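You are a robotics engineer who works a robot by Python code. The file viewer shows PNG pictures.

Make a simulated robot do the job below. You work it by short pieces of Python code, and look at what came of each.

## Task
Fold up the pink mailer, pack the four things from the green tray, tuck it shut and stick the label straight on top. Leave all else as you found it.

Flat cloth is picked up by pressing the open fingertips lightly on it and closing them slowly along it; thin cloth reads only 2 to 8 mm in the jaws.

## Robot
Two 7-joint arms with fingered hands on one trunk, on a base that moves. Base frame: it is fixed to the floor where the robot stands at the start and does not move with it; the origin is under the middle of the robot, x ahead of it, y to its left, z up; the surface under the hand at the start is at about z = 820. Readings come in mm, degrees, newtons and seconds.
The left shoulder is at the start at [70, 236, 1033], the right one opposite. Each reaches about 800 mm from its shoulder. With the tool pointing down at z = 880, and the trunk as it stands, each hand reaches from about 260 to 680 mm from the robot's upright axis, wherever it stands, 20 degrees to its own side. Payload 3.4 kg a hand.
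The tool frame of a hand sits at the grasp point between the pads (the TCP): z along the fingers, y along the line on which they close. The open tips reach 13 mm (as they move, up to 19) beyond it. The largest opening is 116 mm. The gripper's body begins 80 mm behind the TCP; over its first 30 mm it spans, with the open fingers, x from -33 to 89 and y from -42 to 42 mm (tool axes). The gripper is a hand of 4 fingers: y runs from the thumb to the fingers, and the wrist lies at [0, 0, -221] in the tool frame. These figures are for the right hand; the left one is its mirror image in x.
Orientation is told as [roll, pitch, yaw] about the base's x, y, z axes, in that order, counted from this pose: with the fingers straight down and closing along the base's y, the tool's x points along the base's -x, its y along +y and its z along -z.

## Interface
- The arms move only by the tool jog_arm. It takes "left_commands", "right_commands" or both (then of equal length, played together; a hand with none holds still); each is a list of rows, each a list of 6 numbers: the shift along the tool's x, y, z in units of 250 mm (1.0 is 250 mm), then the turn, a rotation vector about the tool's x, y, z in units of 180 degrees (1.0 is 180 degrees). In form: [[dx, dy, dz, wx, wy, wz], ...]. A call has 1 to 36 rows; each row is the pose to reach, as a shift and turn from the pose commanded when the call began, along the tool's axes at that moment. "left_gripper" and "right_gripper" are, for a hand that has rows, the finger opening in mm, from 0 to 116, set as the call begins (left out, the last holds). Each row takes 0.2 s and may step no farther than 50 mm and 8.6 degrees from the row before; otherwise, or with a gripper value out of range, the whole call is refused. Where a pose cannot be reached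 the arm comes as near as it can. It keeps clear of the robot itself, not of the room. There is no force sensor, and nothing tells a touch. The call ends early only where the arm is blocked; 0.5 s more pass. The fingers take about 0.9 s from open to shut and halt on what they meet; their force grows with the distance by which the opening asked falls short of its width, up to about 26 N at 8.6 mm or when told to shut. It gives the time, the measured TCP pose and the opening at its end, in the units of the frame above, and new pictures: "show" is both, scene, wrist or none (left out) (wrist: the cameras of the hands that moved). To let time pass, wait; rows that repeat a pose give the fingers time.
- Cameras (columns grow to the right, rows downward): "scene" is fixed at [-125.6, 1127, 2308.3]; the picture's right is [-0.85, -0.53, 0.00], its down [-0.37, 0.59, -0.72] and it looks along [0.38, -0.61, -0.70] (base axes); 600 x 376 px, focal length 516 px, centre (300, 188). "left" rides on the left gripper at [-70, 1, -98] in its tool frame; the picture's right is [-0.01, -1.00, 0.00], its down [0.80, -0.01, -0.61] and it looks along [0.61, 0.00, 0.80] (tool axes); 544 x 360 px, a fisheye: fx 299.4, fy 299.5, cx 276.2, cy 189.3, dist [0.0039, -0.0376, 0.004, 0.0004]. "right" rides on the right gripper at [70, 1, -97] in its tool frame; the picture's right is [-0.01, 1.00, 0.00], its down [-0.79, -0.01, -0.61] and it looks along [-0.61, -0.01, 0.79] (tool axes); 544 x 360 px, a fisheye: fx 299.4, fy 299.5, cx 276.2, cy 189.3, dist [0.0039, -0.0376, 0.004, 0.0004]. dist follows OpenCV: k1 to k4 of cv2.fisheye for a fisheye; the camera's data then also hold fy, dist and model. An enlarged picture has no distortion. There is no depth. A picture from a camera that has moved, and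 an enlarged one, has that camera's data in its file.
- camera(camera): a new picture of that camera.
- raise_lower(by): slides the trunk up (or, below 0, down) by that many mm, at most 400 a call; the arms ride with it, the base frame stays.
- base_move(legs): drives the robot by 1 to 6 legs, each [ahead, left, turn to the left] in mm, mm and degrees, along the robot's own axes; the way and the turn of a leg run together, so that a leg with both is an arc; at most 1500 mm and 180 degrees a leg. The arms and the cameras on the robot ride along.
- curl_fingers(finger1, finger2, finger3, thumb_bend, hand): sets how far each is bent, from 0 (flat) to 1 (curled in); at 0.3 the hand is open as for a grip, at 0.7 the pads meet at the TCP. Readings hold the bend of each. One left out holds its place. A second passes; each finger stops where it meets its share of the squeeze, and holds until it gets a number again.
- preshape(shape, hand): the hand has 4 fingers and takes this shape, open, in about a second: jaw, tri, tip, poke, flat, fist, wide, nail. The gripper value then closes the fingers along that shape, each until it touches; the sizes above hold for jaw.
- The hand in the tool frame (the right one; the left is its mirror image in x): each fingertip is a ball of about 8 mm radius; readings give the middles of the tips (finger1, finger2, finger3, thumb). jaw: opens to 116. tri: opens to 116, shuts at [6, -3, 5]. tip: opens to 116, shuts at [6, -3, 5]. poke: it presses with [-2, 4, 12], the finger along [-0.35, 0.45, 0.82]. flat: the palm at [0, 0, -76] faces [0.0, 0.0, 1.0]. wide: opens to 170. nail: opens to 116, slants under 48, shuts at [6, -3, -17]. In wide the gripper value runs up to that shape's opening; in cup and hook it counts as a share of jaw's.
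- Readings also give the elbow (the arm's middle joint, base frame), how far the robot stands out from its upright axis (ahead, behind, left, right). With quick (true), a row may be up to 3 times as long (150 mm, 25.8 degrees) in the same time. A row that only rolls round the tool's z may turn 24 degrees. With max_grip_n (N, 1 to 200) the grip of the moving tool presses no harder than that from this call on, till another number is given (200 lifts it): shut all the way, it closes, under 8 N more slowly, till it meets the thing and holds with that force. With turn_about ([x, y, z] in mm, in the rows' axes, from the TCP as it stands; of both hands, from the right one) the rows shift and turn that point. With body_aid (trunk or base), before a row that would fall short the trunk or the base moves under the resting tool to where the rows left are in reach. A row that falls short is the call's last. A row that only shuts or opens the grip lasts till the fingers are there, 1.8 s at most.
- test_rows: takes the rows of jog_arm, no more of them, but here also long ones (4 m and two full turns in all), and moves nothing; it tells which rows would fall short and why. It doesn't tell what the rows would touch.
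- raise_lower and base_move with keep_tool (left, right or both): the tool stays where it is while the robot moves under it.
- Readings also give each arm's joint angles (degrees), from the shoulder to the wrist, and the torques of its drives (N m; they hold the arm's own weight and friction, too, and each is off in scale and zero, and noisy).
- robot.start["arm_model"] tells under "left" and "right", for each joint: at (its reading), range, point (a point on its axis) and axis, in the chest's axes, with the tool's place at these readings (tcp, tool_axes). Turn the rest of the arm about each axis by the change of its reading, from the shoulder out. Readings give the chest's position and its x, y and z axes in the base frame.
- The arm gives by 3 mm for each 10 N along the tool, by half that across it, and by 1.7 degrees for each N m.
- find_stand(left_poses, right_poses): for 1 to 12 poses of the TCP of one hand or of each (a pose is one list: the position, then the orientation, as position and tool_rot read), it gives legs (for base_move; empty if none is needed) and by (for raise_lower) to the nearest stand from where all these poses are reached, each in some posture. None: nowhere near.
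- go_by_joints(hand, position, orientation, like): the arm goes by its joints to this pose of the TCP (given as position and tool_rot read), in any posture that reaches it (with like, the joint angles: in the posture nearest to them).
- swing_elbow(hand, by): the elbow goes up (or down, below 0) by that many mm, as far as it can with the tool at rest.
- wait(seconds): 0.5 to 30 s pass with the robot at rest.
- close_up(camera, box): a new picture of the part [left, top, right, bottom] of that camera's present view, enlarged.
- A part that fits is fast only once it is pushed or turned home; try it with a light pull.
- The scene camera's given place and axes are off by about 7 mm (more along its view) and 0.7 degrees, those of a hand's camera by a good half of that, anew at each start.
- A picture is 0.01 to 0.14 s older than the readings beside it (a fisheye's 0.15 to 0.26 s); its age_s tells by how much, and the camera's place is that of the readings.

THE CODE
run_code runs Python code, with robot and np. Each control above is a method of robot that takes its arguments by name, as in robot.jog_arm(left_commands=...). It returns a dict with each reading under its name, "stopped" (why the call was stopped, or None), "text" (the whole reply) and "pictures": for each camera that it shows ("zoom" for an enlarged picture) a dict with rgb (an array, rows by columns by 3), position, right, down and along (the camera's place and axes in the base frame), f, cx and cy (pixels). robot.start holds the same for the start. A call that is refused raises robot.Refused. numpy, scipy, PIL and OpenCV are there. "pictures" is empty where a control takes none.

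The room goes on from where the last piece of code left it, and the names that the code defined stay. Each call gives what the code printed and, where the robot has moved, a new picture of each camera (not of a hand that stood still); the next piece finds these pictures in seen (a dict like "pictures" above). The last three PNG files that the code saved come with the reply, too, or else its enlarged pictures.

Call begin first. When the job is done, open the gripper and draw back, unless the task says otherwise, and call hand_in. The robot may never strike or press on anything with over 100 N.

Request:
begin()

```text
The code runs in /workdir/runs/start0.
time: 0.0
left_position: [351.6, 421.1, 949.8]
left_tool_rot: [-0.1, 0.1, 0.0]
left_gripper_width: 115.9
left_shape: jaw
left_bend: [0.3, 0.3, 0.3, 0.3]
left_fingertips: [[-18.7, 66.2, 4.3], [19.0, 65.8, 5.1], [19.5, -65.3, 4.9], [-18.6, -65.9, 4.7]]
left_joint angles: [-28.3, 87.9, 55.5, 114.4, 100.2, -115.4, 115.3]
left_joint torques: [6.53, 12.41, 7.63, -0.73, -0.11, 0.07, -0.07]
left_elbow: [91.1, 509.7, 1040.6]
right_position: [409.9, -10.8, 980.0]
right_tool_rot: [-0.1, 0.2, -0.1]
right_gripper_width: 115.9
right_shape: jaw
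right_bend: [0.3, 0.3, 0.3, 0.3]
right_fingertips: [[19.3, 66.7, 4.9], [-18.1, 65.6, 5.6], [-19.3, -66.4, 5.3], [19.0, -66.5, 5.2]]
right_joint angles: [95.7, 14.4, -65.9, 92.8, -82.7, 115.0, 171.2]
right_joint torques: [10.02, 0.5, 7.19, 0.99, -0.15, 0.05, 0.15]
right_elbow: [339.0, -278.6, 1071.3]
trunk travel left (down, up): [-540.0, 400.0]
robot x, y, heading: [0.0, -0.6, -0.1]
stands out: [452.0, 263.0, 573.0, 345.0]
chest position: [2.3, 1.1, 1033.2]
chest axes: [[1.0, 0.0, -0.0023], [0.0, 1.0, -0.0015], [0.0023, 0.0015, 1.0]]
at 0 s; pictures: scene, right, left
```

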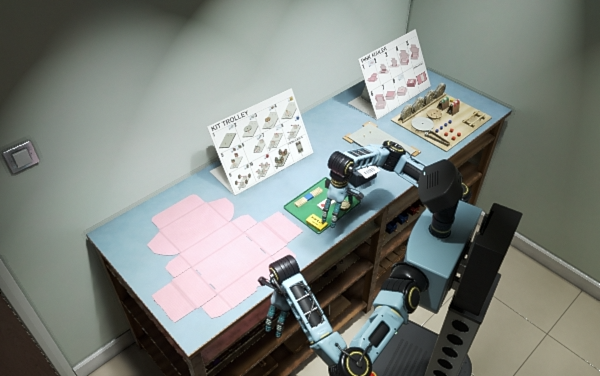

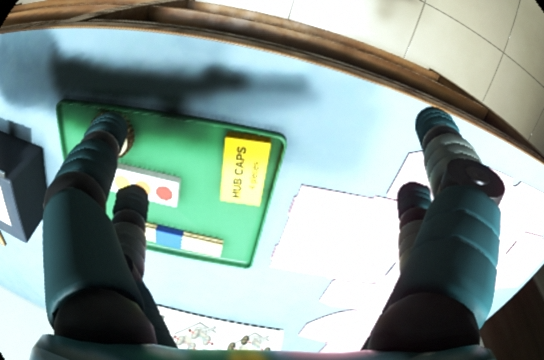

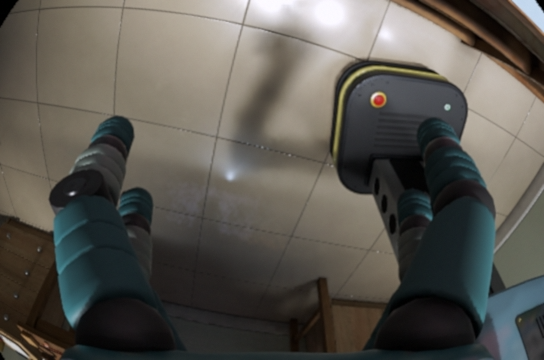

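```python
from PIL import Image
import cv2, json
def save(rgb,name):
    Image.fromarray(np.asarray(rgb).astype(np.uint8)).save(name)
def zoom(cam,box,name):
    r=robot.close_up(camera=cam,box=box)
    p=r['pictures']['zoom']
    save(p['rgb'],name)
    return p
z1=zoom('scene',[350,20,440,125],'z1.png')
z2=zoom('scene',[135,180,315,330],'z2.png')
z3=zoom('scene',[275,115,425,240],'z3.png')
print(z1['rgb'].shape, {k:v for k,v in z1.items() if k!='rgb'})
print(robot.start.keys())
print(robot.start['arm_model'])
```

```text
(376, 600, 3) {'position': array([-125.6, 1127. , 2308.3]), 'right': array([-0.8486, -0.5291,  0.    ]), 'down': array([-0.3687,  0.5914, -0.7172]), 'along': array([ 0.3794, -0.6086, -0.6969]), 'f': 1849.7, 'cx': -40.2, 'cy': 601.6, 'age_s': 0.079}
dict_keys(['stopped', 'text', 'time', 'left_position', 'left_tool_rot', 'left_gripper_width', 'left_shape', 'left_bend', 'left_fingertips', 'left_joint angles', 'left_joint torques', 'left_elbow', 'right_position', 'right_tool_rot', 'right_gripper_width', 'right_shape', 'right_bend', 'right_fingertips', 'right_joint angles', 'right_joint torques', 'right_elbow', 'trunk travel left (down, up)', 'robot x, y, heading', 'stands out', 'chest position', 'chest axes', 'pictures', 'arm_model'])
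{'left': {'at': [-28.29, 87.95, 55.55, 114.44, 100.18, -115.39, 115.29], 'range': [[-66.0, 170.0], [-23.0, 147.0], [-147.0, 147.0], [2.0, 144.0], [-164.0, 164.0], [-115.0, 115.0], [-172.0, 172.0]], 'point': [[67.6, 167.7, 0.5], [67.6, 234.6, 0.6], [66.3, 316.6, -1.9], [88.5, 508.7, 5.5], [177.7, 497.6, 52.1], [345.9, 417.6, 141.0], [346.1, 417.7, 86.0]], 'axis': [[0.0, -1.0, -0.0015], [0.8817, 0.0007, -0.4719], [0.0169, -0.9994, 0.0301], [0.4602, -0.0189, -0.8876], [-0.8151, 0.3872, -0.4309], [-0.4277, -0.9039, -0.0034], [-0.0035, -0.002, 1.0]], 'slides': [False, False, False, False, False, False, False], 'tcp': [346.7, 418.1, -80.4], 'tool_axes': [[-1.0, 0.0005, -0.0035], [0.0005, 1.0, 0.0021], [0.0035, 0.002, -1.0]]}, 'right': {'at': [95.71, 14.39, -65.94, 92.8, -82.65, 114.99, 171.21], 'range': [[-66.0, 170.0], [-23.0, 147.0], [-147.0, 147.0], [2.0, 144.0], [-164.0, 164.0], [-115.0, 115.0], [-172.0, 172.0]], 'point': [[67.6, -170.7, 0.0], [67.6, -237.6, -0.1], [146.7, -258.0, 7.9], [336.5, -280.3, 39.1], [377.6, -199.3, 83.7], [405.9, -14.6, 171.3], [406.1, -14.5, 116.3]], 'axis': [[0.0, -1.0, -0.0015], [0.1017, 0.0015, -0.9948], [0.9636, -0.2487, 0.0981], [-0.1937, -0.3961, 0.8975], [0.137, 0.895, 0.4246], [-0.9882, 0.1529, -0.0033], [0.0037, 0.0019, -1.0]], 'slides': [False, False, False, False, False, False, False], 'tcp': [406.7, -14.1, -50.1], 'tool_axes': [[-1.0, 0.0001, -0.0037], [0.0001, 1.0, 0.0019], [0.0037, 0.0019, -1.0]]}}
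at 0 s; pictures: z1.png, z2.png, z3.png
```

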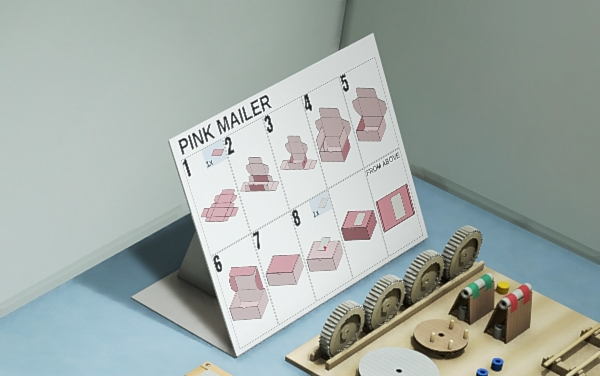

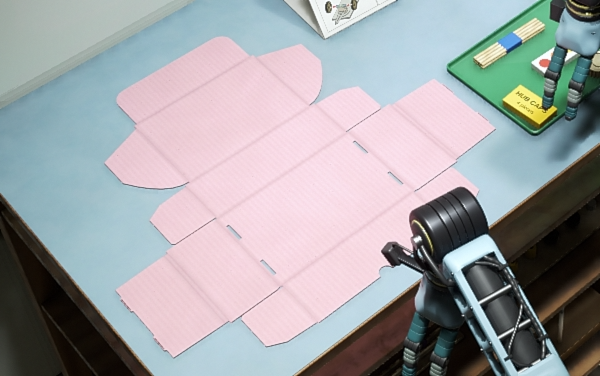

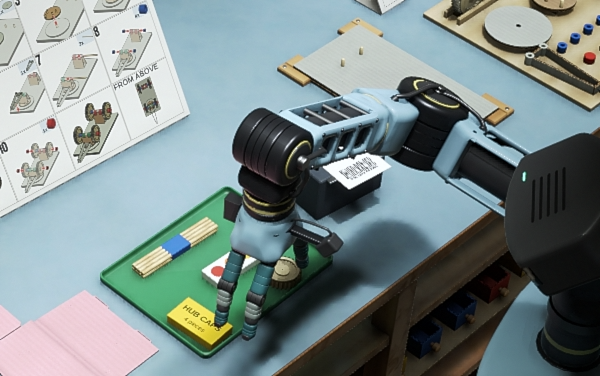

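```python
def zoom2(cam,box,name,s=2):
    r=robot.close_up(camera=cam,box=box)
    p=r['pictures']['zoom']
    im=Image.fromarray(np.asarray(p['rgb']).astype(np.uint8))
    im=im.resize((im.width*s,im.height*s),Image.LANCZOS); im.save(name)
    return p
z1=zoom2('scene',[360,48,408,88],'z1.png')
z2=zoom2('scene',[385,32,433,72],'z2.png')
z3=zoom2('scene',[368,72,430,115],'z3.png')
print(z1['f'],z2['f'],z3['f'])
```

```text
4855.3 4855.3 4516.6
at 0 s; pictures: z1.png, z2.png, z3.png
```

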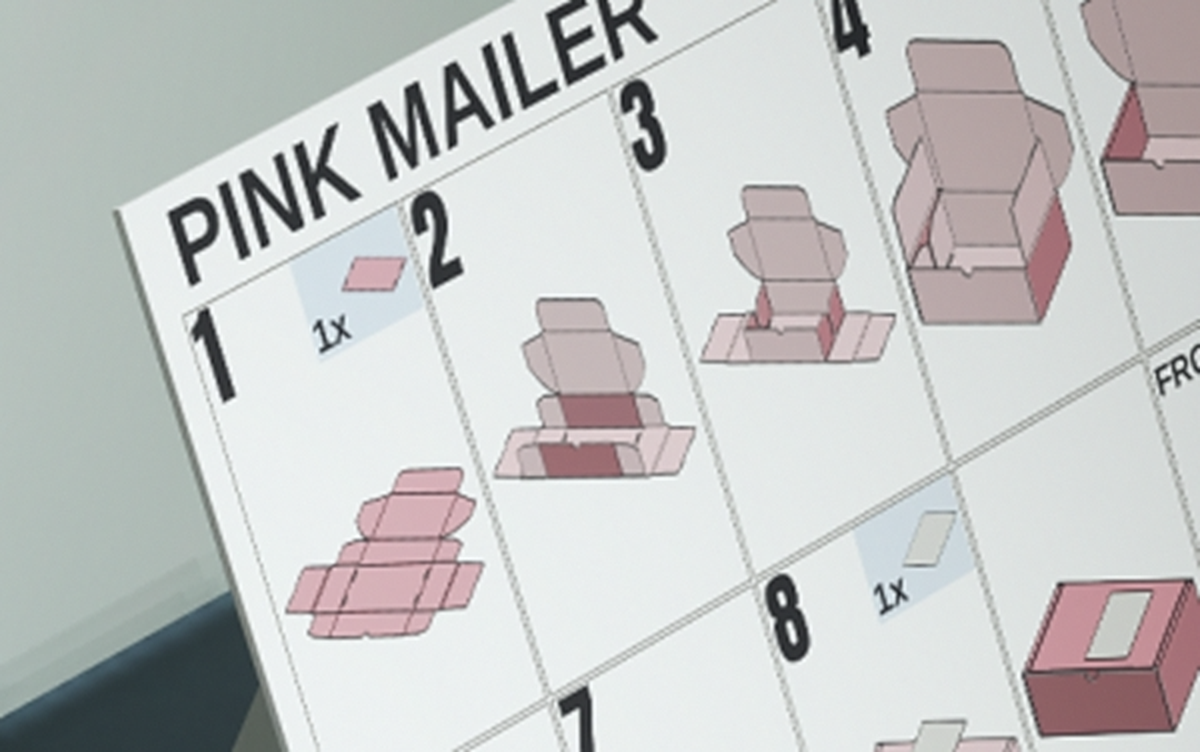

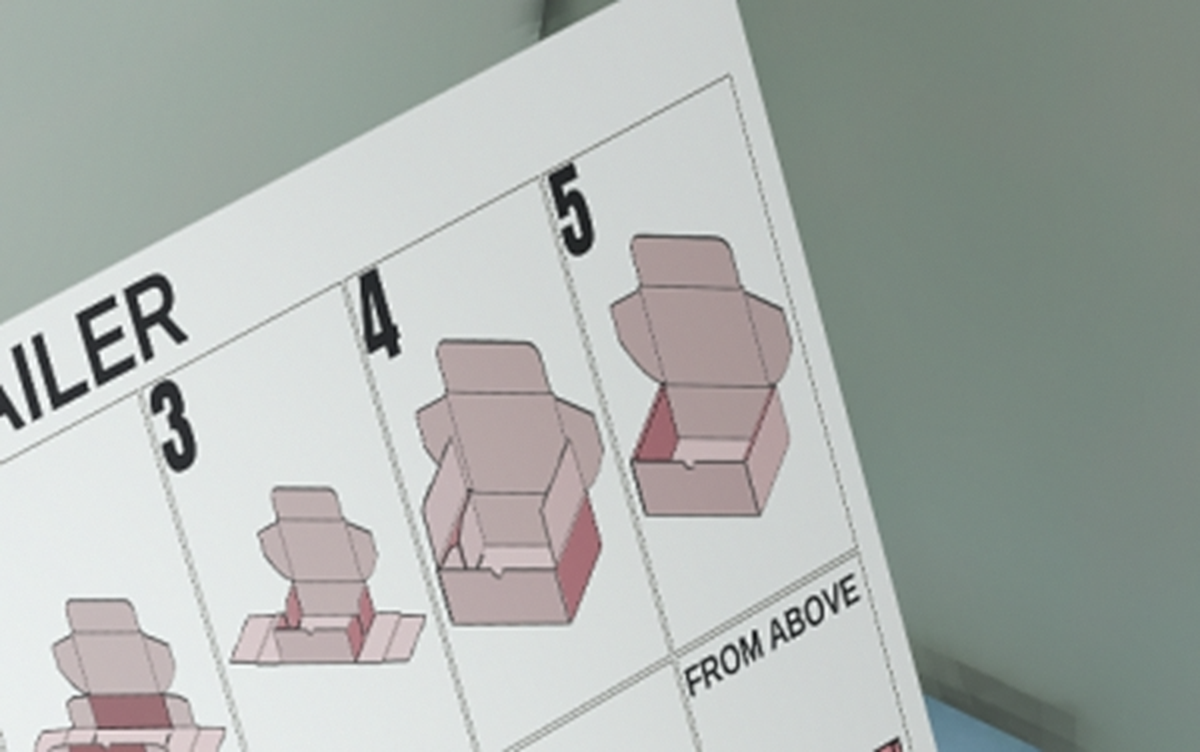

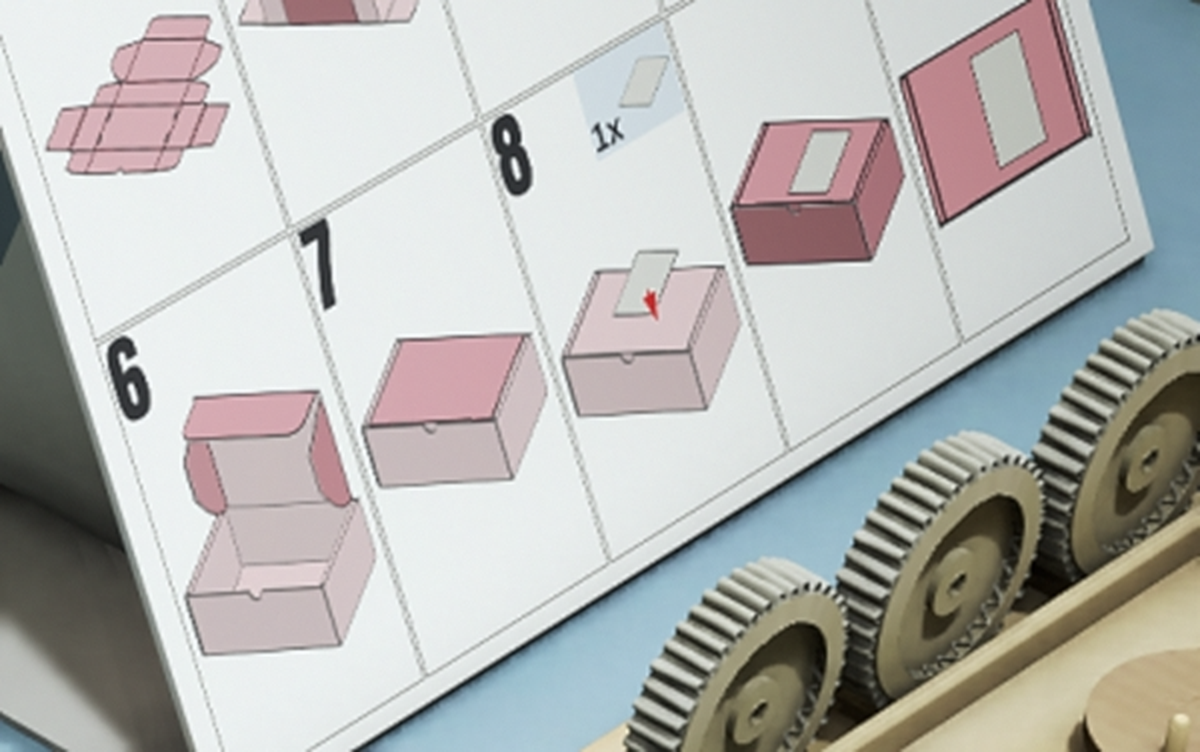

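```python
def ray(p,u,v):
    if 'dist' in p and p.get('dist') is not None and p.get('model','fisheye')=='fisheye':
        K=np.array([[p['f'],0,p['cx']],[0,p.get('fy',p['f']),p['cy']],[0,0,1.]])
        xy=cv2.fisheye.undistortPoints(np.array([[[u,v]]],float),K,np.array(p['dist'],float))[0,0]
    else:
        xy=np.array([(u-p['cx'])/p['f'],(v-p['cy'])/p['f']])
    d=xy[0]*np.array(p['right'])+xy[1]*np.array(p['down'])+np.array(p['along'])
    return np.array(p['position'],float),d/np.linalg.norm(d)
def onz(p,u,v,z):
    o,d=ray(p,u,v); return o+d*(z-o[2])/d[2]
def proj(p,P):
    P=np.asarray(P,float); sh=P.shape[:-1]; Q=P.reshape(-1,3)-np.array(p['position'])
    X=Q@np.array(p['right']);Y=Q@np.array(p['down']);Z=Q@np.array(p['along'])
    if p.get('dist') is not None:
        r=np.hypot(X,Y)+1e-9; th=np.arctan2(r,Z); k=p['dist']
        td=th*(1+k[0]*th**2+k[1]*th**4+k[2]*th**6+k[3]*th**8)
        u=p['f']*td*X/r+p['cx']; v=p.get('fy',p['f'])*td*Y/r+p['cy']
        u[th>1.35]=-1e4
    else:
        u=p['f']*X/Z+p['cx']; v=p['f']*Y/Z+p['cy']
    return np.stack([u,v],-1).reshape(sh+(2,))
def rect(p,x0,x1,y0,y1,z,s=2,grid=50):
    # top view: up = +x, left = +y
    xs=np.arange(x1,x0,-1/s); ys=np.arange(y1,y0,-1/s)
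    P=np.stack(np.broadcast_arrays(xs[:,None],ys[None,:],z),-1).astype(float)
    uv=proj(p,P).astype(np.float32)
    im=cv2.remap(np.asarray(p['rgb']).astype(np.uint8),uv[...,0],uv[...,1],cv2.INTER_CUBIC)
    im=np.ascontiguousarray(im)
    if grid:
        for x in range(int(np.ceil(x0/grid))*grid,int(x1),grid):
            r=int((x1-x)*s); cv2.line(im,(0,r),(12,r),(255,255,0),1); cv2.putText(im,str(x),(14,r+4),0,0.4,(255,255,0),1)
            for y in range(int(np.ceil(y0/grid))*grid,int(y1),grid):
                c=int((y1-y)*s); cv2.drawMarker(im,(c,r),(0,0,255),cv2.MARKER_CROSS,5,1)
        for y in range(int(np.ceil(y0/grid))*grid,int(y1),grid):
            c=int((y1-y)*s); cv2.line(im,(c,0),(c,12),(255,255,0),1); cv2.putText(im,str(y),(c-12,24),0,0.4,(255,255,0),1)
    return im
print({k:v for k,v in seen['right'].items() if k!='rgb'} if 'right' in seen else seen.keys())
pz=robot.close_up(camera='scene',box=[140,185,310,325])['pictures']['zoom']
save(rect(pz,300,950,50,750,820,1.6),'r1.png')
pw=robot.close_up(camera='scene',box=[80,60,520,370])['pictures']['zoom']
save(rect(pw,200,1100,-1100,950,820,0.7,100),'r2.png')
```

```text
{'position': array([ 342.6,  -11.2, 1078.6]), 'right': array([ 0.0088,  1.    , -0.0026]), 'down': array([ 0.7961, -0.0054,  0.6052]), 'along': array([ 0.6051, -0.0073, -0.7961]), 'f': 299.4, 'cx': 276.2, 'cy': 189.3, 'fy': 299.5, 'dist': array([ 0.0039, -0.0376,  0.004 ,  0.0004]), 'model': 'fisheye', 'age_s': 0.211}
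at 0 s; pictures: r1.png, r2.png
```

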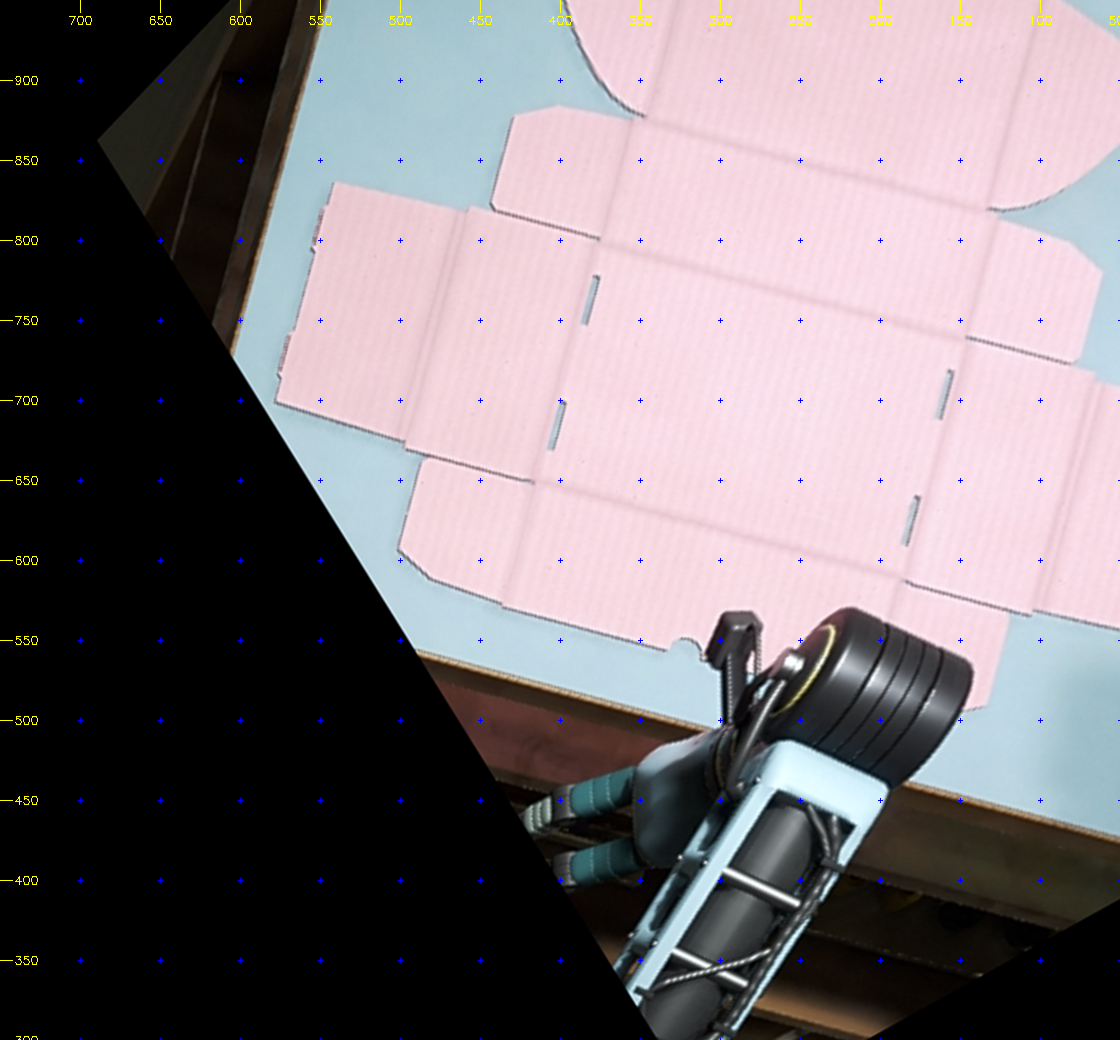

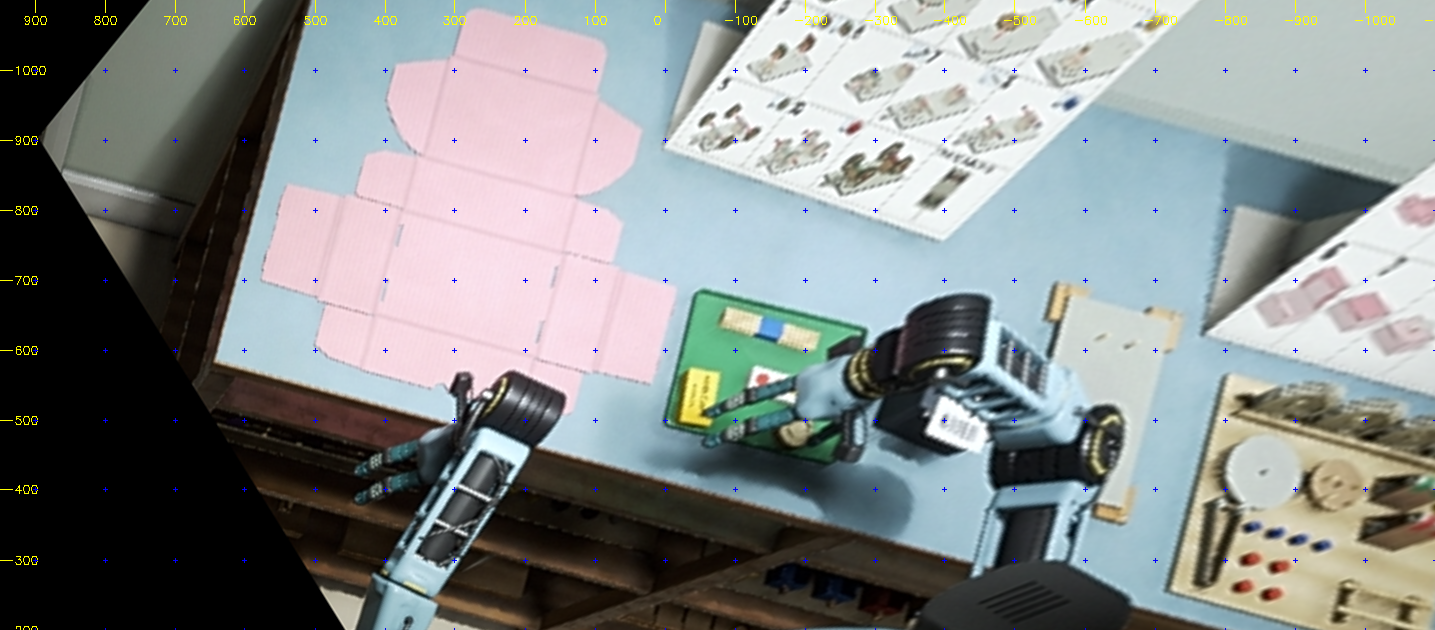

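```python
import time
from scipy.spatial.transform import Rotation as Rot, Slerp
TH=np.radians(-15.2)
B=np.array([[np.cos(TH),-np.sin(TH),0],[np.sin(TH),np.cos(TH),0],[0,0,1]])  # bench->base
def tob(p):
    q=dict(p)
    for k in ['position','right','down','along']: q[k]=B.T@np.array(p[k],float)
    return q
pz=tob(robot.close_up(camera='scene',box=[80,170,320,365])['pictures']['zoom'])
save(rect(pz,370,1080,100,820,820,1.5),'r1.png')
pl=tob(robot.camera(camera='left')['pictures']['left'])
save(rect(pl,-400,500,-400,500,230,1.0,100),'r2.png')
z=zoom2('scene',[340,220,540,376],'z3.png',2)
```

```text
at 0 s; pictures: r1.png, r2.png, z3.png
```

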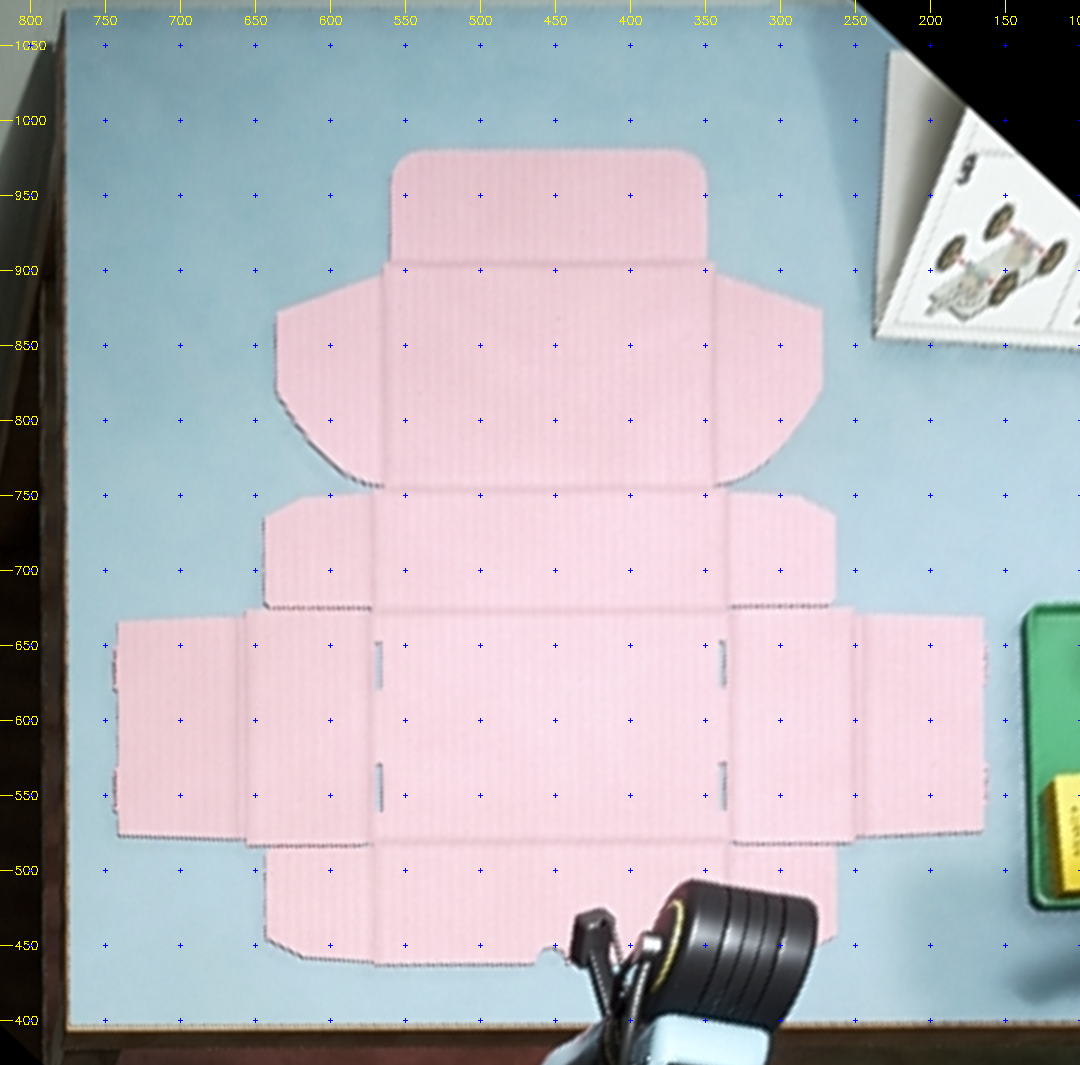

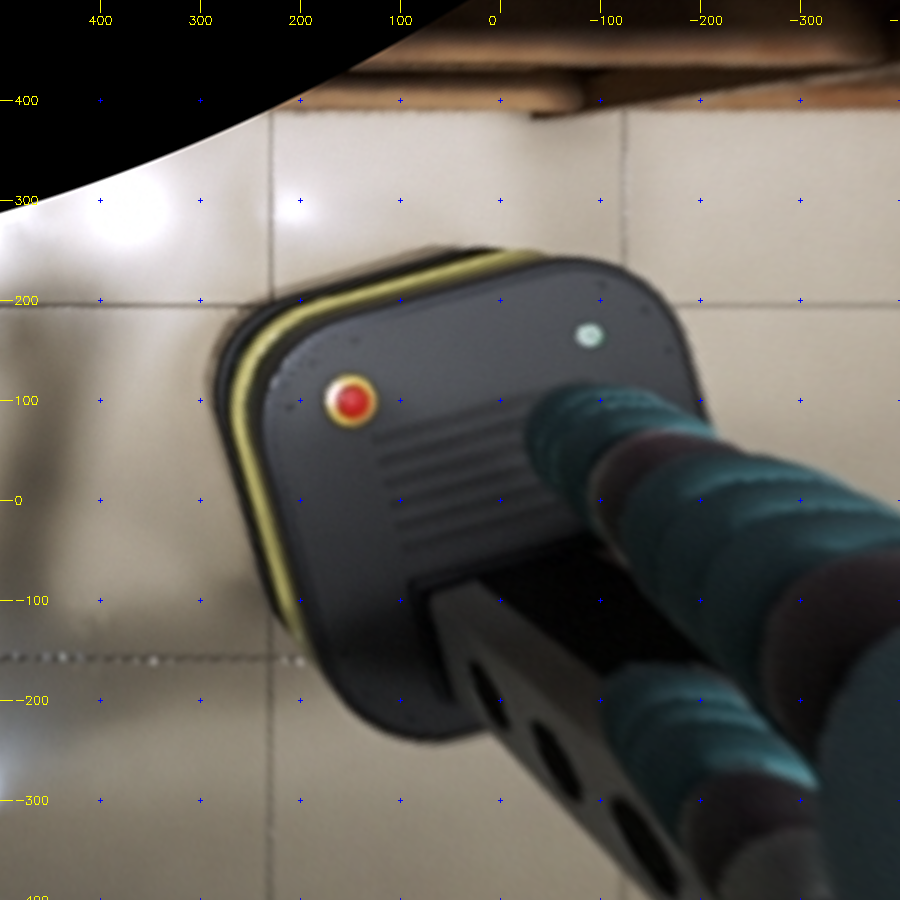

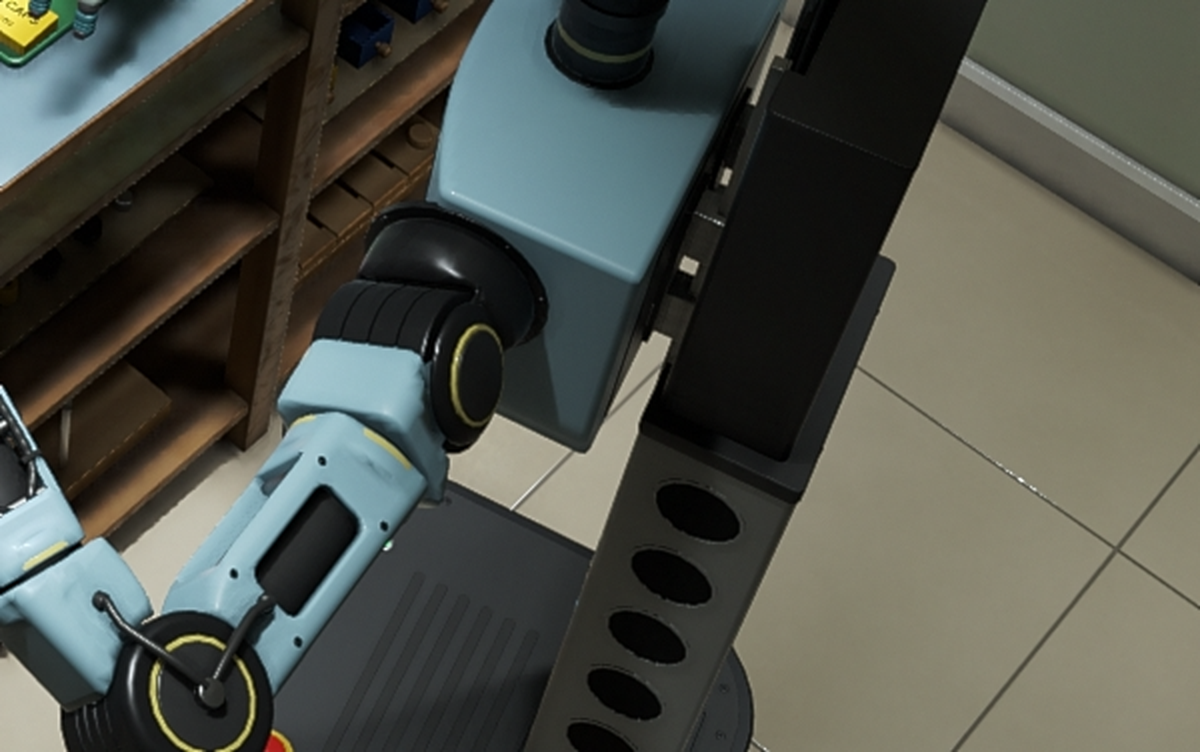

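```python
lib=r'''
import numpy as np, cv2, time
from PIL import Image
from scipy.spatial.transform import Rotation as Rot, Slerp
R0=np.diag([-1.,1,-1])
def U(v):
    v=np.array(v,float); return v/np.linalg.norm(v)
def rotm(ax,deg): return Rot.from_rotvec(U(ax)*np.radians(deg)).as_matrix()
def rpy2R(r): return Rot.from_euler('xyz',r,degrees=True).as_matrix()@R0
def R2rpy(R): return Rot.from_matrix(R@R0.T).as_euler('xyz',degrees=True)
def zy(z,y):
    z=U(z); y=np.array(y,float); y=U(y-z*(y@z)); return np.stack([np.cross(y,z),y,z],1)
def zx(z,x):
    z=U(z); x=np.array(x,float); x=U(x-z*(x@z)); return np.stack([x,np.cross(z,x),z],1)
def ang(Ra,Rb): return np.degrees(Rot.from_matrix(Ra.T@Rb).magnitude())
HN={'L':'left','R':'right'}
def upd(r):
    ST['r']=r; return r
def meas(h,r=None):
    r=r or ST['r']; n=HN[h]
    return B.T@np.array(r[n+'_position'],float), B.T@rpy2R(r[n+'_tool_rot'])
def sync(hs='LR'):
    for h in hs: CMD[h]=meas(h)
def tips(h,r=None):
    r=r or ST['r']; p,R=meas(h,r); return p+np.array(r[HN[h]+'_fingertips'])@R.T
def joints(h): return np.array(ST['r'][HN[h]+'_joint angles'],float)
def torq(h): return np.array(ST['r'][HN[h]+'_joint torques'],float)
def status(hs='LR'):
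    r=ST['r']
    for h in hs:
        p,R=meas(h); n=HN[h]
        print(h,'p',p.round(1),'err',(p-CMD[h][0]).round(1),'aerr %.1f'%ang(R,CMD[h][1]),'z',R[:,2].round(2),'y',R[:,1].round(2),'w',r[n+'_gripper_width'],'q',joints(h).round(0))
    if r.get('stopped'): print('STOPPED',r['stopped'])
def interp(a,b,n):
    s=Slerp([0,1],Rot.from_matrix([a[1],b[1]]))
    return [(a[0]+(b[0]-a[0])*k/n, s(k/n).as_matrix()) for k in range(1,n+1)]
def nst(a,b,step,astep): return max(1,int(np.ceil(max(np.linalg.norm(b[0]-a[0])/step,ang(a[1],b[1])/astep)-1e-6)))
def rows(c,poses):
    return [list((c[1].T@(p-c[0]))/250)+list(Rot.from_matrix(c[1].T@R).as_rotvec()/np.pi) for p,R in poses]
def play(L=None,R=None,gl=None,gr=None,**kw):
    n=max(len(L or []),len(R or []))
    P={}
    if L: P['L']=list(L)+[L[-1]]*(n-len(L))
    if R: P['R']=list(R)+[R[-1]]*(n-len(R))
    i=0
    while i<n:
        m=min(36,n-i)
        while m>1 and any(ang(CMD[h][1],q[1])>170 for h in P for q in P[h][i:i+m]): m-=1
        a=dict(kw)
        for h in P: a[HN[h]+'_commands']=rows(CMD[h],P[h][i:i+m])
        if i==0:
            if gl is not None: a['left_gripper']=gl
            if gr is not None: a['right_gripper']=gr
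        r=upd(robot.jog_arm(**a))
        for h in P: CMD[h]=P[h][i+m-1]
        if r['stopped']:
            print('STOPPED:',r['stopped']); print(r['text'][:600]); sync(''.join(P)); raise RuntimeError('stopped')
        i+=m
    return r
def norm_way(h,w):
    if w is None: return []
    if isinstance(w,tuple): w=[w]
    out=[]; cur=CMD[h]
    for p,R in w:
        cur=(cur[0] if p is None else np.array(p,float), cur[1] if R is None else R); out.append(cur)
    return out
def path2(L=None,R=None,step=30,astep=7):
    W={'L':norm_way('L',L),'R':norm_way('R',R)}; out={'L':[],'R':[]}; cur=dict(CMD)
    for k in range(max(len(W['L']),len(W['R']))):
        hs=[h for h in 'LR' if W[h]]
        tg={h:W[h][min(k,len(W[h])-1)] for h in hs}
        n=max(nst(cur[h],tg[h],step,astep) for h in hs)
        for h in hs: out[h]+=interp(cur[h],tg[h],n); cur[h]=tg[h]
    return out
def move(L=None,R=None,step=30,astep=7,gl=None,gr=None,**kw):
    o=path2(L,R,step,astep)
    return play(o['L'] or None,o['R'] or None,gl,gr,**kw)
def rel(h,d,**kw): return move(**{h:(CMD[h][0]+np.array(d,float),None)},**kw)
def grip(h,w,n=1,**kw): return play(**{h:[CMD[h]]*n,('gl' if h=='L' else 'gr'):w},**kw)
def shape(h,s): return upd(robot.preshape(shape=s,hand=HN[h]))
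def curl(h,f1=None,f2=None,f3=None,th=None):
    a={k:v for k,v in dict(finger1=f1,finger2=f2,finger3=f3,thumb_bend=th).items() if v is not None}
    return upd(robot.curl_fingers(hand=HN[h],**a))
def wait(s=0.5): return upd(robot.wait(seconds=s))
def goj(h,p,R,like=None):
    a=dict(hand=HN[h],position=[float(x) for x in B@np.array(p,float)],orientation=[float(x) for x in R2rpy(B@R)])
    if like is not None: a['like']=[float(x) for x in like]
    r=upd(robot.go_by_joints(**a))
    if r['stopped']: print('STOPPED',r['stopped']); sync(h)
    else: CMD[h]=(np.array(p,float),R)
    return r
def lift(by,**kw):
    r=upd(robot.raise_lower(by=by,**kw)); sync(); return r
def basepose():
    x,y,hd=ST['r']['robot x, y, heading']; q=B.T@np.array([x,y,0.]); return q[0],q[1],hd-np.degrees(TH)
def base_to(u,v,hd=0,**kw):
    u0,v0,h0=basepose(); d=rotm([0,0,1],-h0)@np.array([u-u0,v-v0,0])
    legs=[]
    if np.hypot(d[0],d[1])>2: legs.append([float(d[0]),float(d[1]),0])
    if abs(hd-h0)>0.5: legs.append([0,0,float(hd-h0)])
    r=upd(robot.base_move(legs=legs,**kw)); sync()
    if r['stopped']: print('STOPPED',r['stopped'])
    return r
def cam(c): return tob(robot.camera(camera=c)['pictures'][c])
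def zc(c,box): return tob(robot.close_up(camera=c,box=[float(b) for b in box])['pictures']['zoom'])
# arm model
AM=robot.start['arm_model']
def chest():
    r=ST['r']; return B.T@np.array(r['chest position'],float), B.T@np.array(r['chest axes'],float).T
def fk(h,q,ch=None,full=False):
    m=AM[HN[h]]; cp,cR=ch or chest()
    R=cR.copy(); t=cp.copy(); pts=[];axs=[]
    for i in range(7):
        a=U(m['axis'][i]); p=np.array(m['point'][i])
        pts.append(R@p+t); axs.append(R@a)
        th=np.radians(q[i]-m['at'][i]); K=np.array([[0,-a[2],a[1]],[a[2],0,-a[0]],[-a[1],a[0],0]])
        Ri=np.eye(3)+np.sin(th)*K+(1-np.cos(th))*K@K
        t=t+R@(p-Ri@p); R=R@Ri
    P=R@np.array(m['tcp'])+t; RR=R@np.array(m['tool_axes']).T
    if full: return P,RR,np.array(pts),np.array(axs)
    return P,RR
def jac(h,q,ch=None):
    P,R,pts,axs=fk(h,q,ch,True); return P,R,np.vstack([np.cross(axs,P-pts).T,axs.T])
def ik(h,p,R,q0,ch=None,it=60,mar=3,cen=0.0):
    rg=np.array(AM[HN[h]]['range']); lo=rg[:,0]+mar; hi=rg[:,1]-mar; q=np.clip(np.array(q0,float),lo,hi); ch=ch or chest()
    for k in range(it):
        P,RR,J=jac(h,q,ch); e=np.r_[(np.array(p)-P)/300,Rot.from_matrix(R@RR.T).as_rotvec()]; J=J.copy(); J[:3]/=300
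        if np.linalg.norm(e)<5e-4 and (cen==0 or k>it//2): break
        w=np.ones(7)
        for _ in range(3):
            Jw=J*w; Ji=Jw.T@np.linalg.inv(Jw@Jw.T+1e-3*np.eye(6)); dq=Ji@e
            if cen and k<it//2:
                s=(q-(lo+hi)/2)/((hi-lo)/2); dq=dq+w*((np.eye(7)-Ji@Jw)@(-cen*s**5))
            bad=((q>=hi-1e-6)&(dq>0))|((q<=lo+1e-6)&(dq<0))
            if not bad.any(): break
            w[bad]=0
        n=np.abs(dq).max(); dq*=min(1,0.3/max(n,1e-9)); q=np.clip(q+np.degrees(dq),lo,hi)
    P,RR=fk(h,q,ch); return q,np.linalg.norm(P-p),ang(RR,R)
def iks(h,p,R,ch=None,n=12,seed=0):
    rg=np.array(AM[HN[h]]['range']); rs=np.random.RandomState(seed); out=[]
    for k in range(n):
        q0=joints(h) if k==0 else rg[:,0]+(rg[:,1]-rg[:,0])*(0.15+0.7*rs.rand(7))
        q,e,a=ik(h,np.array(p,float),R,q0,ch,80,cen=0.4)
        if e<2 and a<1 and not any(np.abs(q-o[1]).max()<20 for o in out):
            out.append((np.minimum(q-rg[:,0],rg[:,1]-q).min(),q,fk(h,q,ch,True)[2][3]))
    return sorted(out,key=lambda o:-o[0])
def test(L=None,R=None):
    a={}
    for h,w in (('L',L),('R',R)):
        if w is not None: a[HN[h]+'_commands']=rows(CMD[h],norm_way(h,w))
    t=robot.test_rows(**a)['text']; return t
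'''
open('lib.py','w').write(lib)
ST={'r':robot.start}; CMD={}
exec(lib)
np.set_printoptions(suppress=True,linewidth=160)
sync(); status()
print(fk('L',joints('L'))[0],fk('R',joints('R'))[0])
lift(200); status()
r=upd(robot.base_move(legs=[[0,0,-15.2],[0,452,0],[100,0,0]])); sync()
print(r['text']); print(basepose()); status()
```

```text
L p [228.9 498.6 949.8] err [0. 0. 0.] aerr 0.0 z [-0. -0. -1.] y [-0.26  0.97 -0.  ] w 115.9 q [ -28.   88.   56.  114.  100. -115.  115.]
R p [398.4  97.  980. ] err [0. 0. 0.] aerr 0.0 z [-0. -0. -1.] y [-0.26  0.97 -0.  ] w 115.9 q [ 96.  14. -66.  93. -83. 115. 171.]
[226.53975677 495.95499053 950.96523717] [398.21023482  94.57385187 982.33983467]
L p [ 227.4  496.1 1148.1] err [0. 0. 0.] aerr 0.0 z [-0. -0. -1.] y [-0.26  0.97 -0.  ] w 115.9 q [ -26.   88.   53.  115.  100. -116.  115.]
R p [ 400.9   96.9 1180. ] err [0. 0. 0.] aerr 0.0 z [-0. -0. -1.] y [-0.26  0.97 -0.  ] w 115.9 q [ 96.  14. -66.  93. -83. 115. 171.]
time: 8.3
left_position: [668.5, 729.3, 1150.9]
left_tool_rot: [-0.1, 0.1, -15.4]
left_gripper_width: 115.9
left_shape: jaw
left_bend: [0.3, 0.3, 0.3, 0.3]
left_fingertips: [[-18.7, 66.2, 4.3], [19.0, 65.8, 5.1], [19.5, -65.3, 4.9], [-18.6, -65.9, 4.7]]
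left_joint angles: [-25.6, 88.0, 53.1, 114.3, 100.3, -115.6, 115.3]
left_joint torques: [5.92, 13.35, 7.21, -0.79, -0.04, 0.13, -0.09]
left_elbow: [442.7, 883.6, 1236.4]
right_position: [611.3, 297.1, 1181.4]
right_tool_rot: [-0.1, 0.0, -15.4]
right_gripper_width: 115.9
right_shape: jaw
right_bend: [0.3, 0.3, 0.3, 0.3]
right_fingertips: [[19.3, 66.7, 4.9], [-18.1, 65.6, 5.6], [-19.3, -66.4, 5.3], [19.0, -66.5, 5.2]]
right_joint angles: [95.7, 14.3, -65.7, 92.7, -82.6, 115.3, 171.3]
right_joint torques: [9.7, 0.13, 6.93, 0.83, -0.22, 0.01, 0.13]
right_elbow: [473.2, 57.7, 1271.6]
trunk travel left (down, up): [-739.0, 201.0]
robot x, y, heading: [220.2, 417.3, -15.3]
stands out: [451.0, 263.0, 573.0, 344.0]
chest position: [220.5, 418.2, 1231.5]
chest axes: [[0.964, -0.266, -0.0014], [0.266, 0.964, -0.0016], [0.0018, 0.0011, 1.0]]
(np.float64(103.08508783597011), np.float64(460.43544028001395), np.float64(-0.10000000000000142))
L p [ 453.9  879.1 1150.9] err [0. 0. 0.] aerr 0.0 z [-0. -0. -1.] y [ 0.  1. -0.] w 115.9 q [ -26.   88.   53.  114.  100. -116.  115.]
R p [ 512.   447.  1181.4] err [0. 0. 0.] aerr 0.0 z [-0. -0. -1.] y [ 0.  1. -0.] w 115.9 q [ 96.  14. -66.  93. -83. 115. 171.]
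at 8 s; pictures: scene, right, left
```

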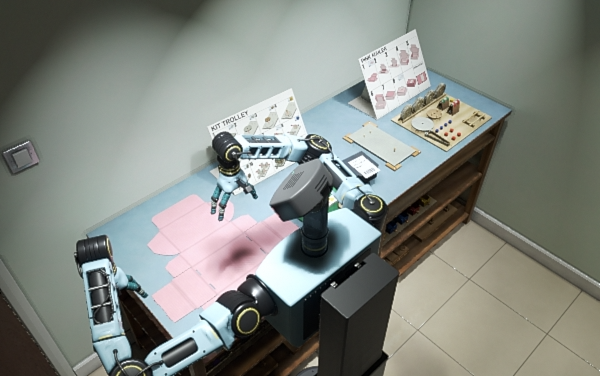

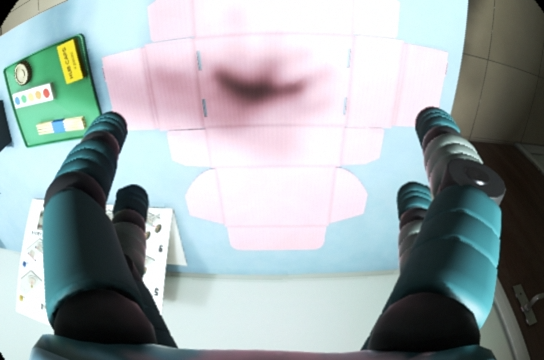

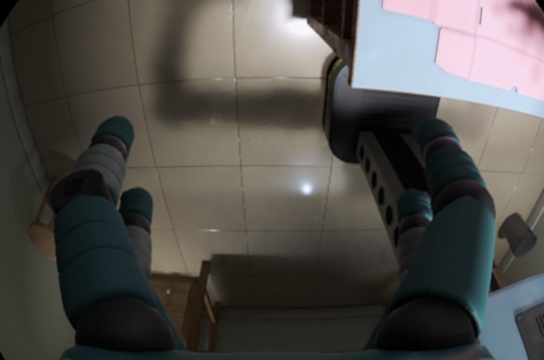

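```python
pr=cam('right')
pz=zc('right',[90,0,460,260])
save(rect(pz,370,1080,100,820,820,1.5),'r1.png')
z=zoom2('right',[0,20,140,160],'z2.png',2)
z=zoom2('scene',[335,140,395,190],'z3.png',2)
```

```text
at 8 s; pictures: r1.png, z2.png, z3.png
```

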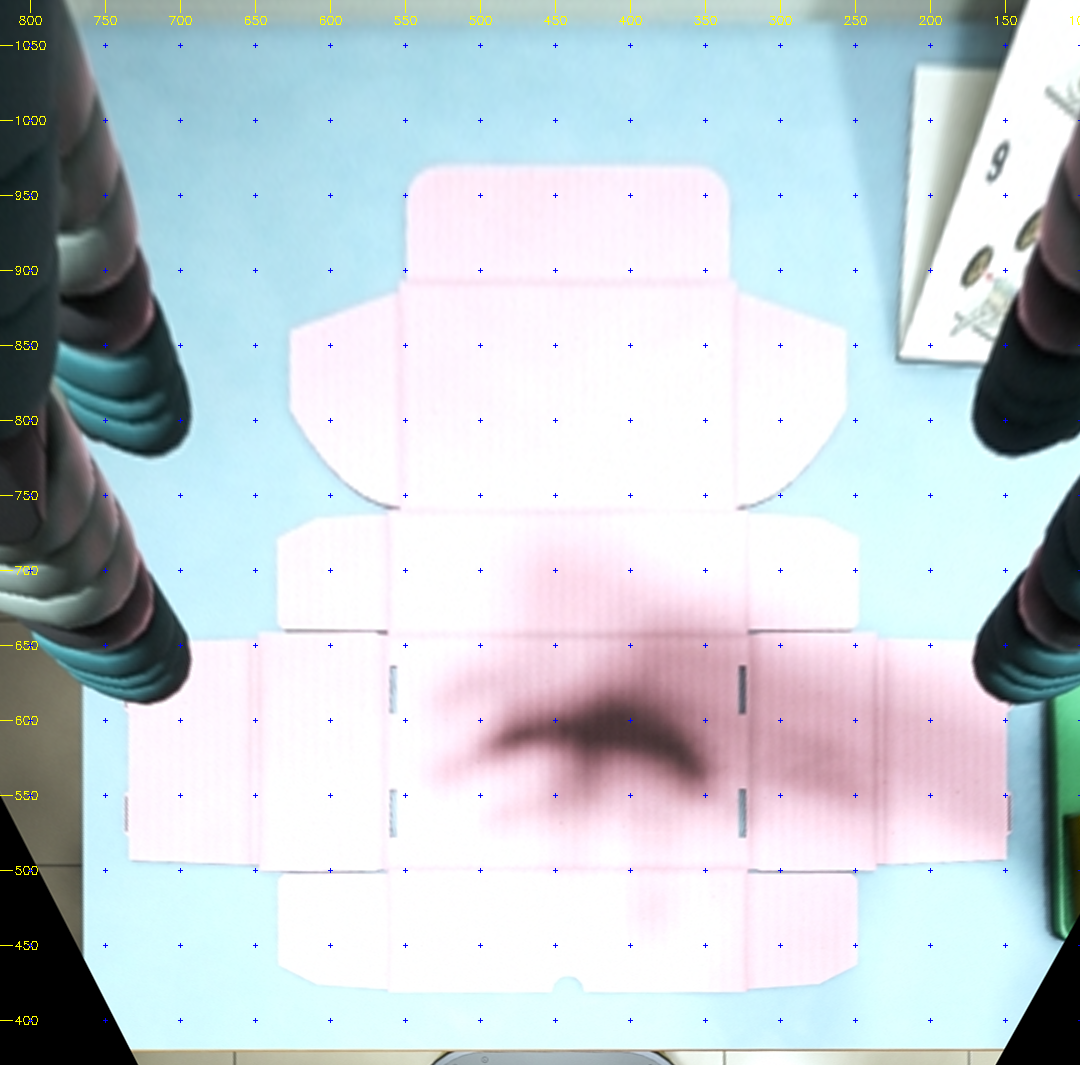

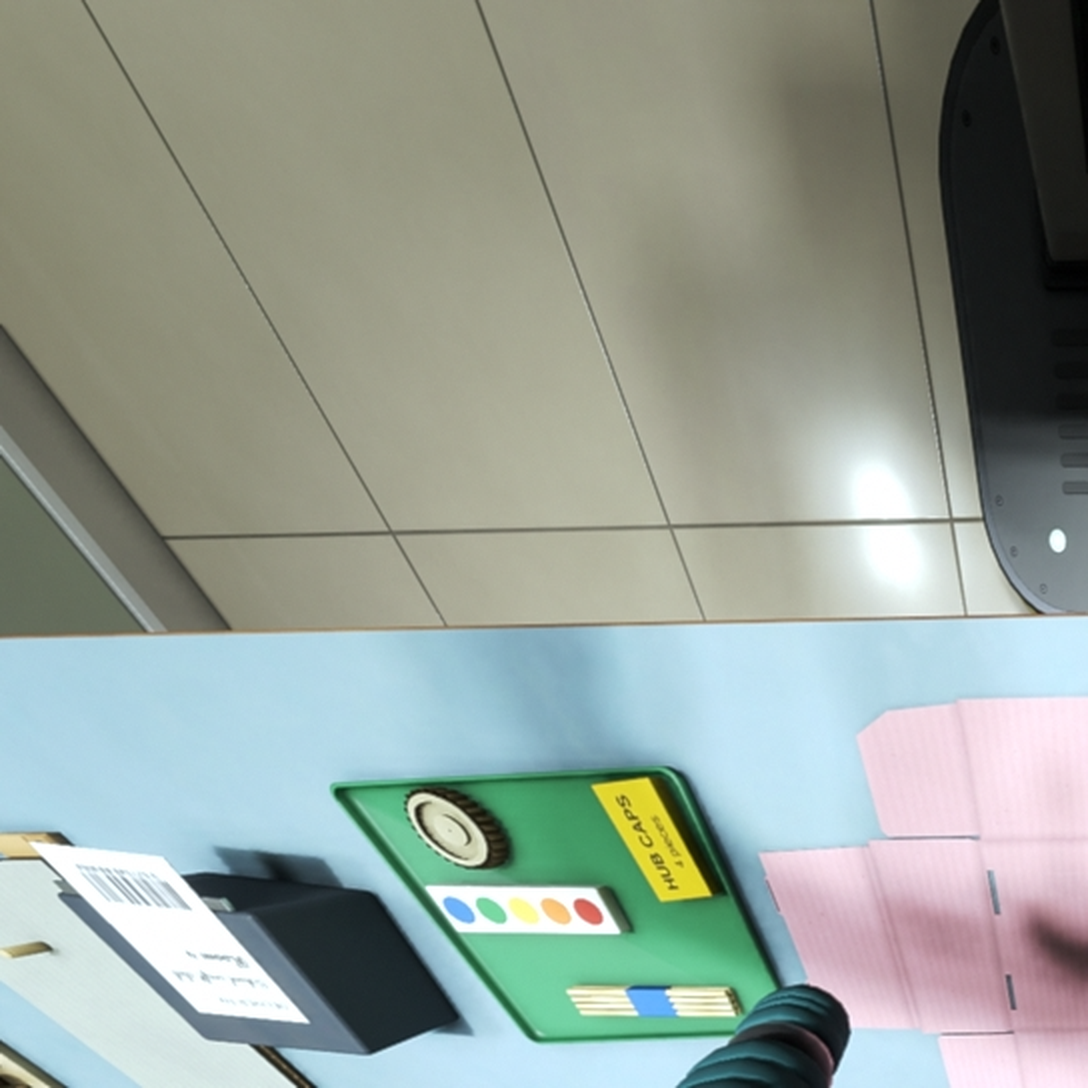

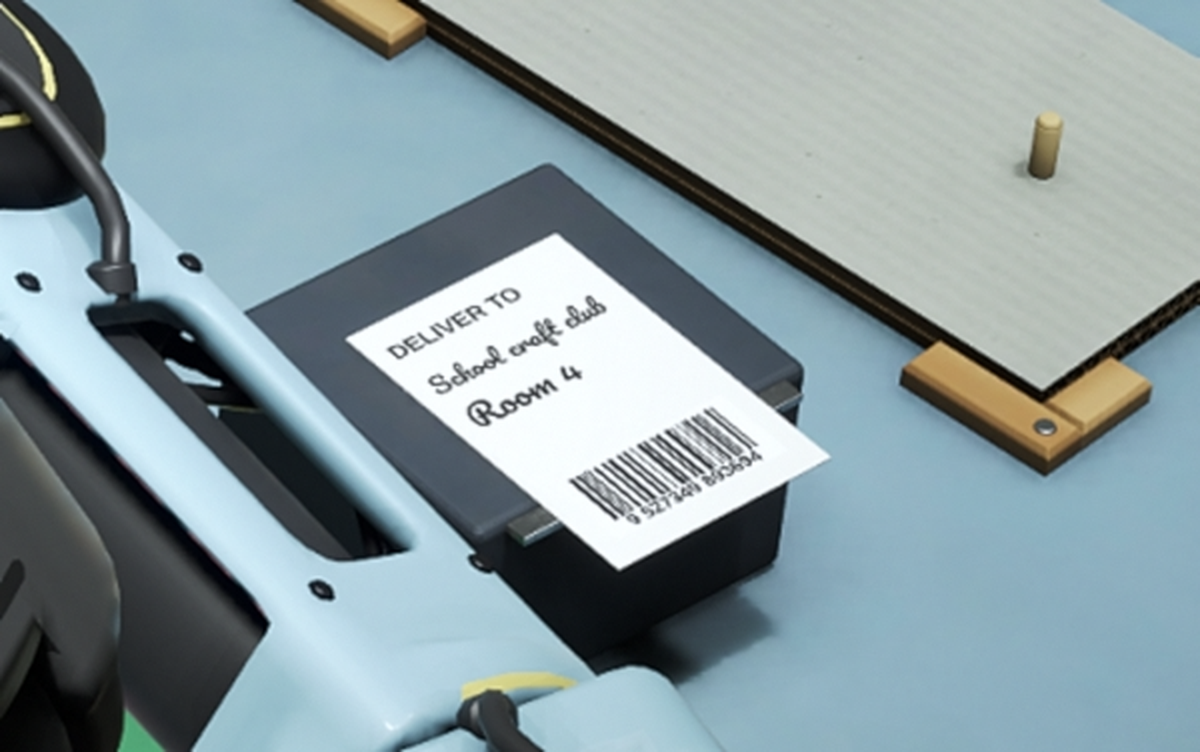

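```python
DR=zy([0,0,-1],[0,1,0]); DL=zy([0,0,-1],[0,-1,0])
for h,p,R in (('R',[480,280,1080],DR),('L',[480,640,1080],DL),('R',[580,380,860],DR),('L',[580,540,860],DL)):
    print(h,p)
    for o in iks(h,p,R,n=16): print('  ',round(o[0]),o[1].round(0),o[2].round(0))
```

```text
R [480, 280, 1080]
   20 [107.  56. -94. 124. 103. -93. -23.] [ 338.   11. 1280.]
   16 [ 116.   55. -104.  124.  -74.   88.  156.] [ 332.   13. 1303.]
   14 [-40. 133.  49. 124. 117. -73. -30.] [ 312.   37. 1375.]
   9 [-32. 138.  41. 124. -57.  68. 147.] [ 303.   54. 1403.]
L [480, 640, 1080]
   20 [106.  57. -94. 124. 103. -93. -22.] [ 339.  909. 1279.]
   16 [ 115.   56. -103.  124.  -74.   89.  156.] [ 333.  907. 1300.]
   15 [-39. 132.  48. 124. 117. -74. -30.] [ 312.  884. 1375.]
   9 [-31. 138.  40. 124. -57.  68. 147.] [ 303.  866. 1403.]
R [580, 380, 860]
   27 [ 60.  24. -77.  85.  63. -88. -32.] [ 399.  136. 1107.]
   21 [  70.   25.  -90.   85. -108.   80.  151.] [ 413.  132. 1142.]
L [580, 540, 860]
   27 [ 59.  25. -76.  86.  63. -88. -32.] [ 399.  784. 1105.]
   20 [  72.   26.  -92.   86. -106.   79.  152.] [ 417.  789. 1149.]
at 8 s; pictures: none, as the robot has not moved
```

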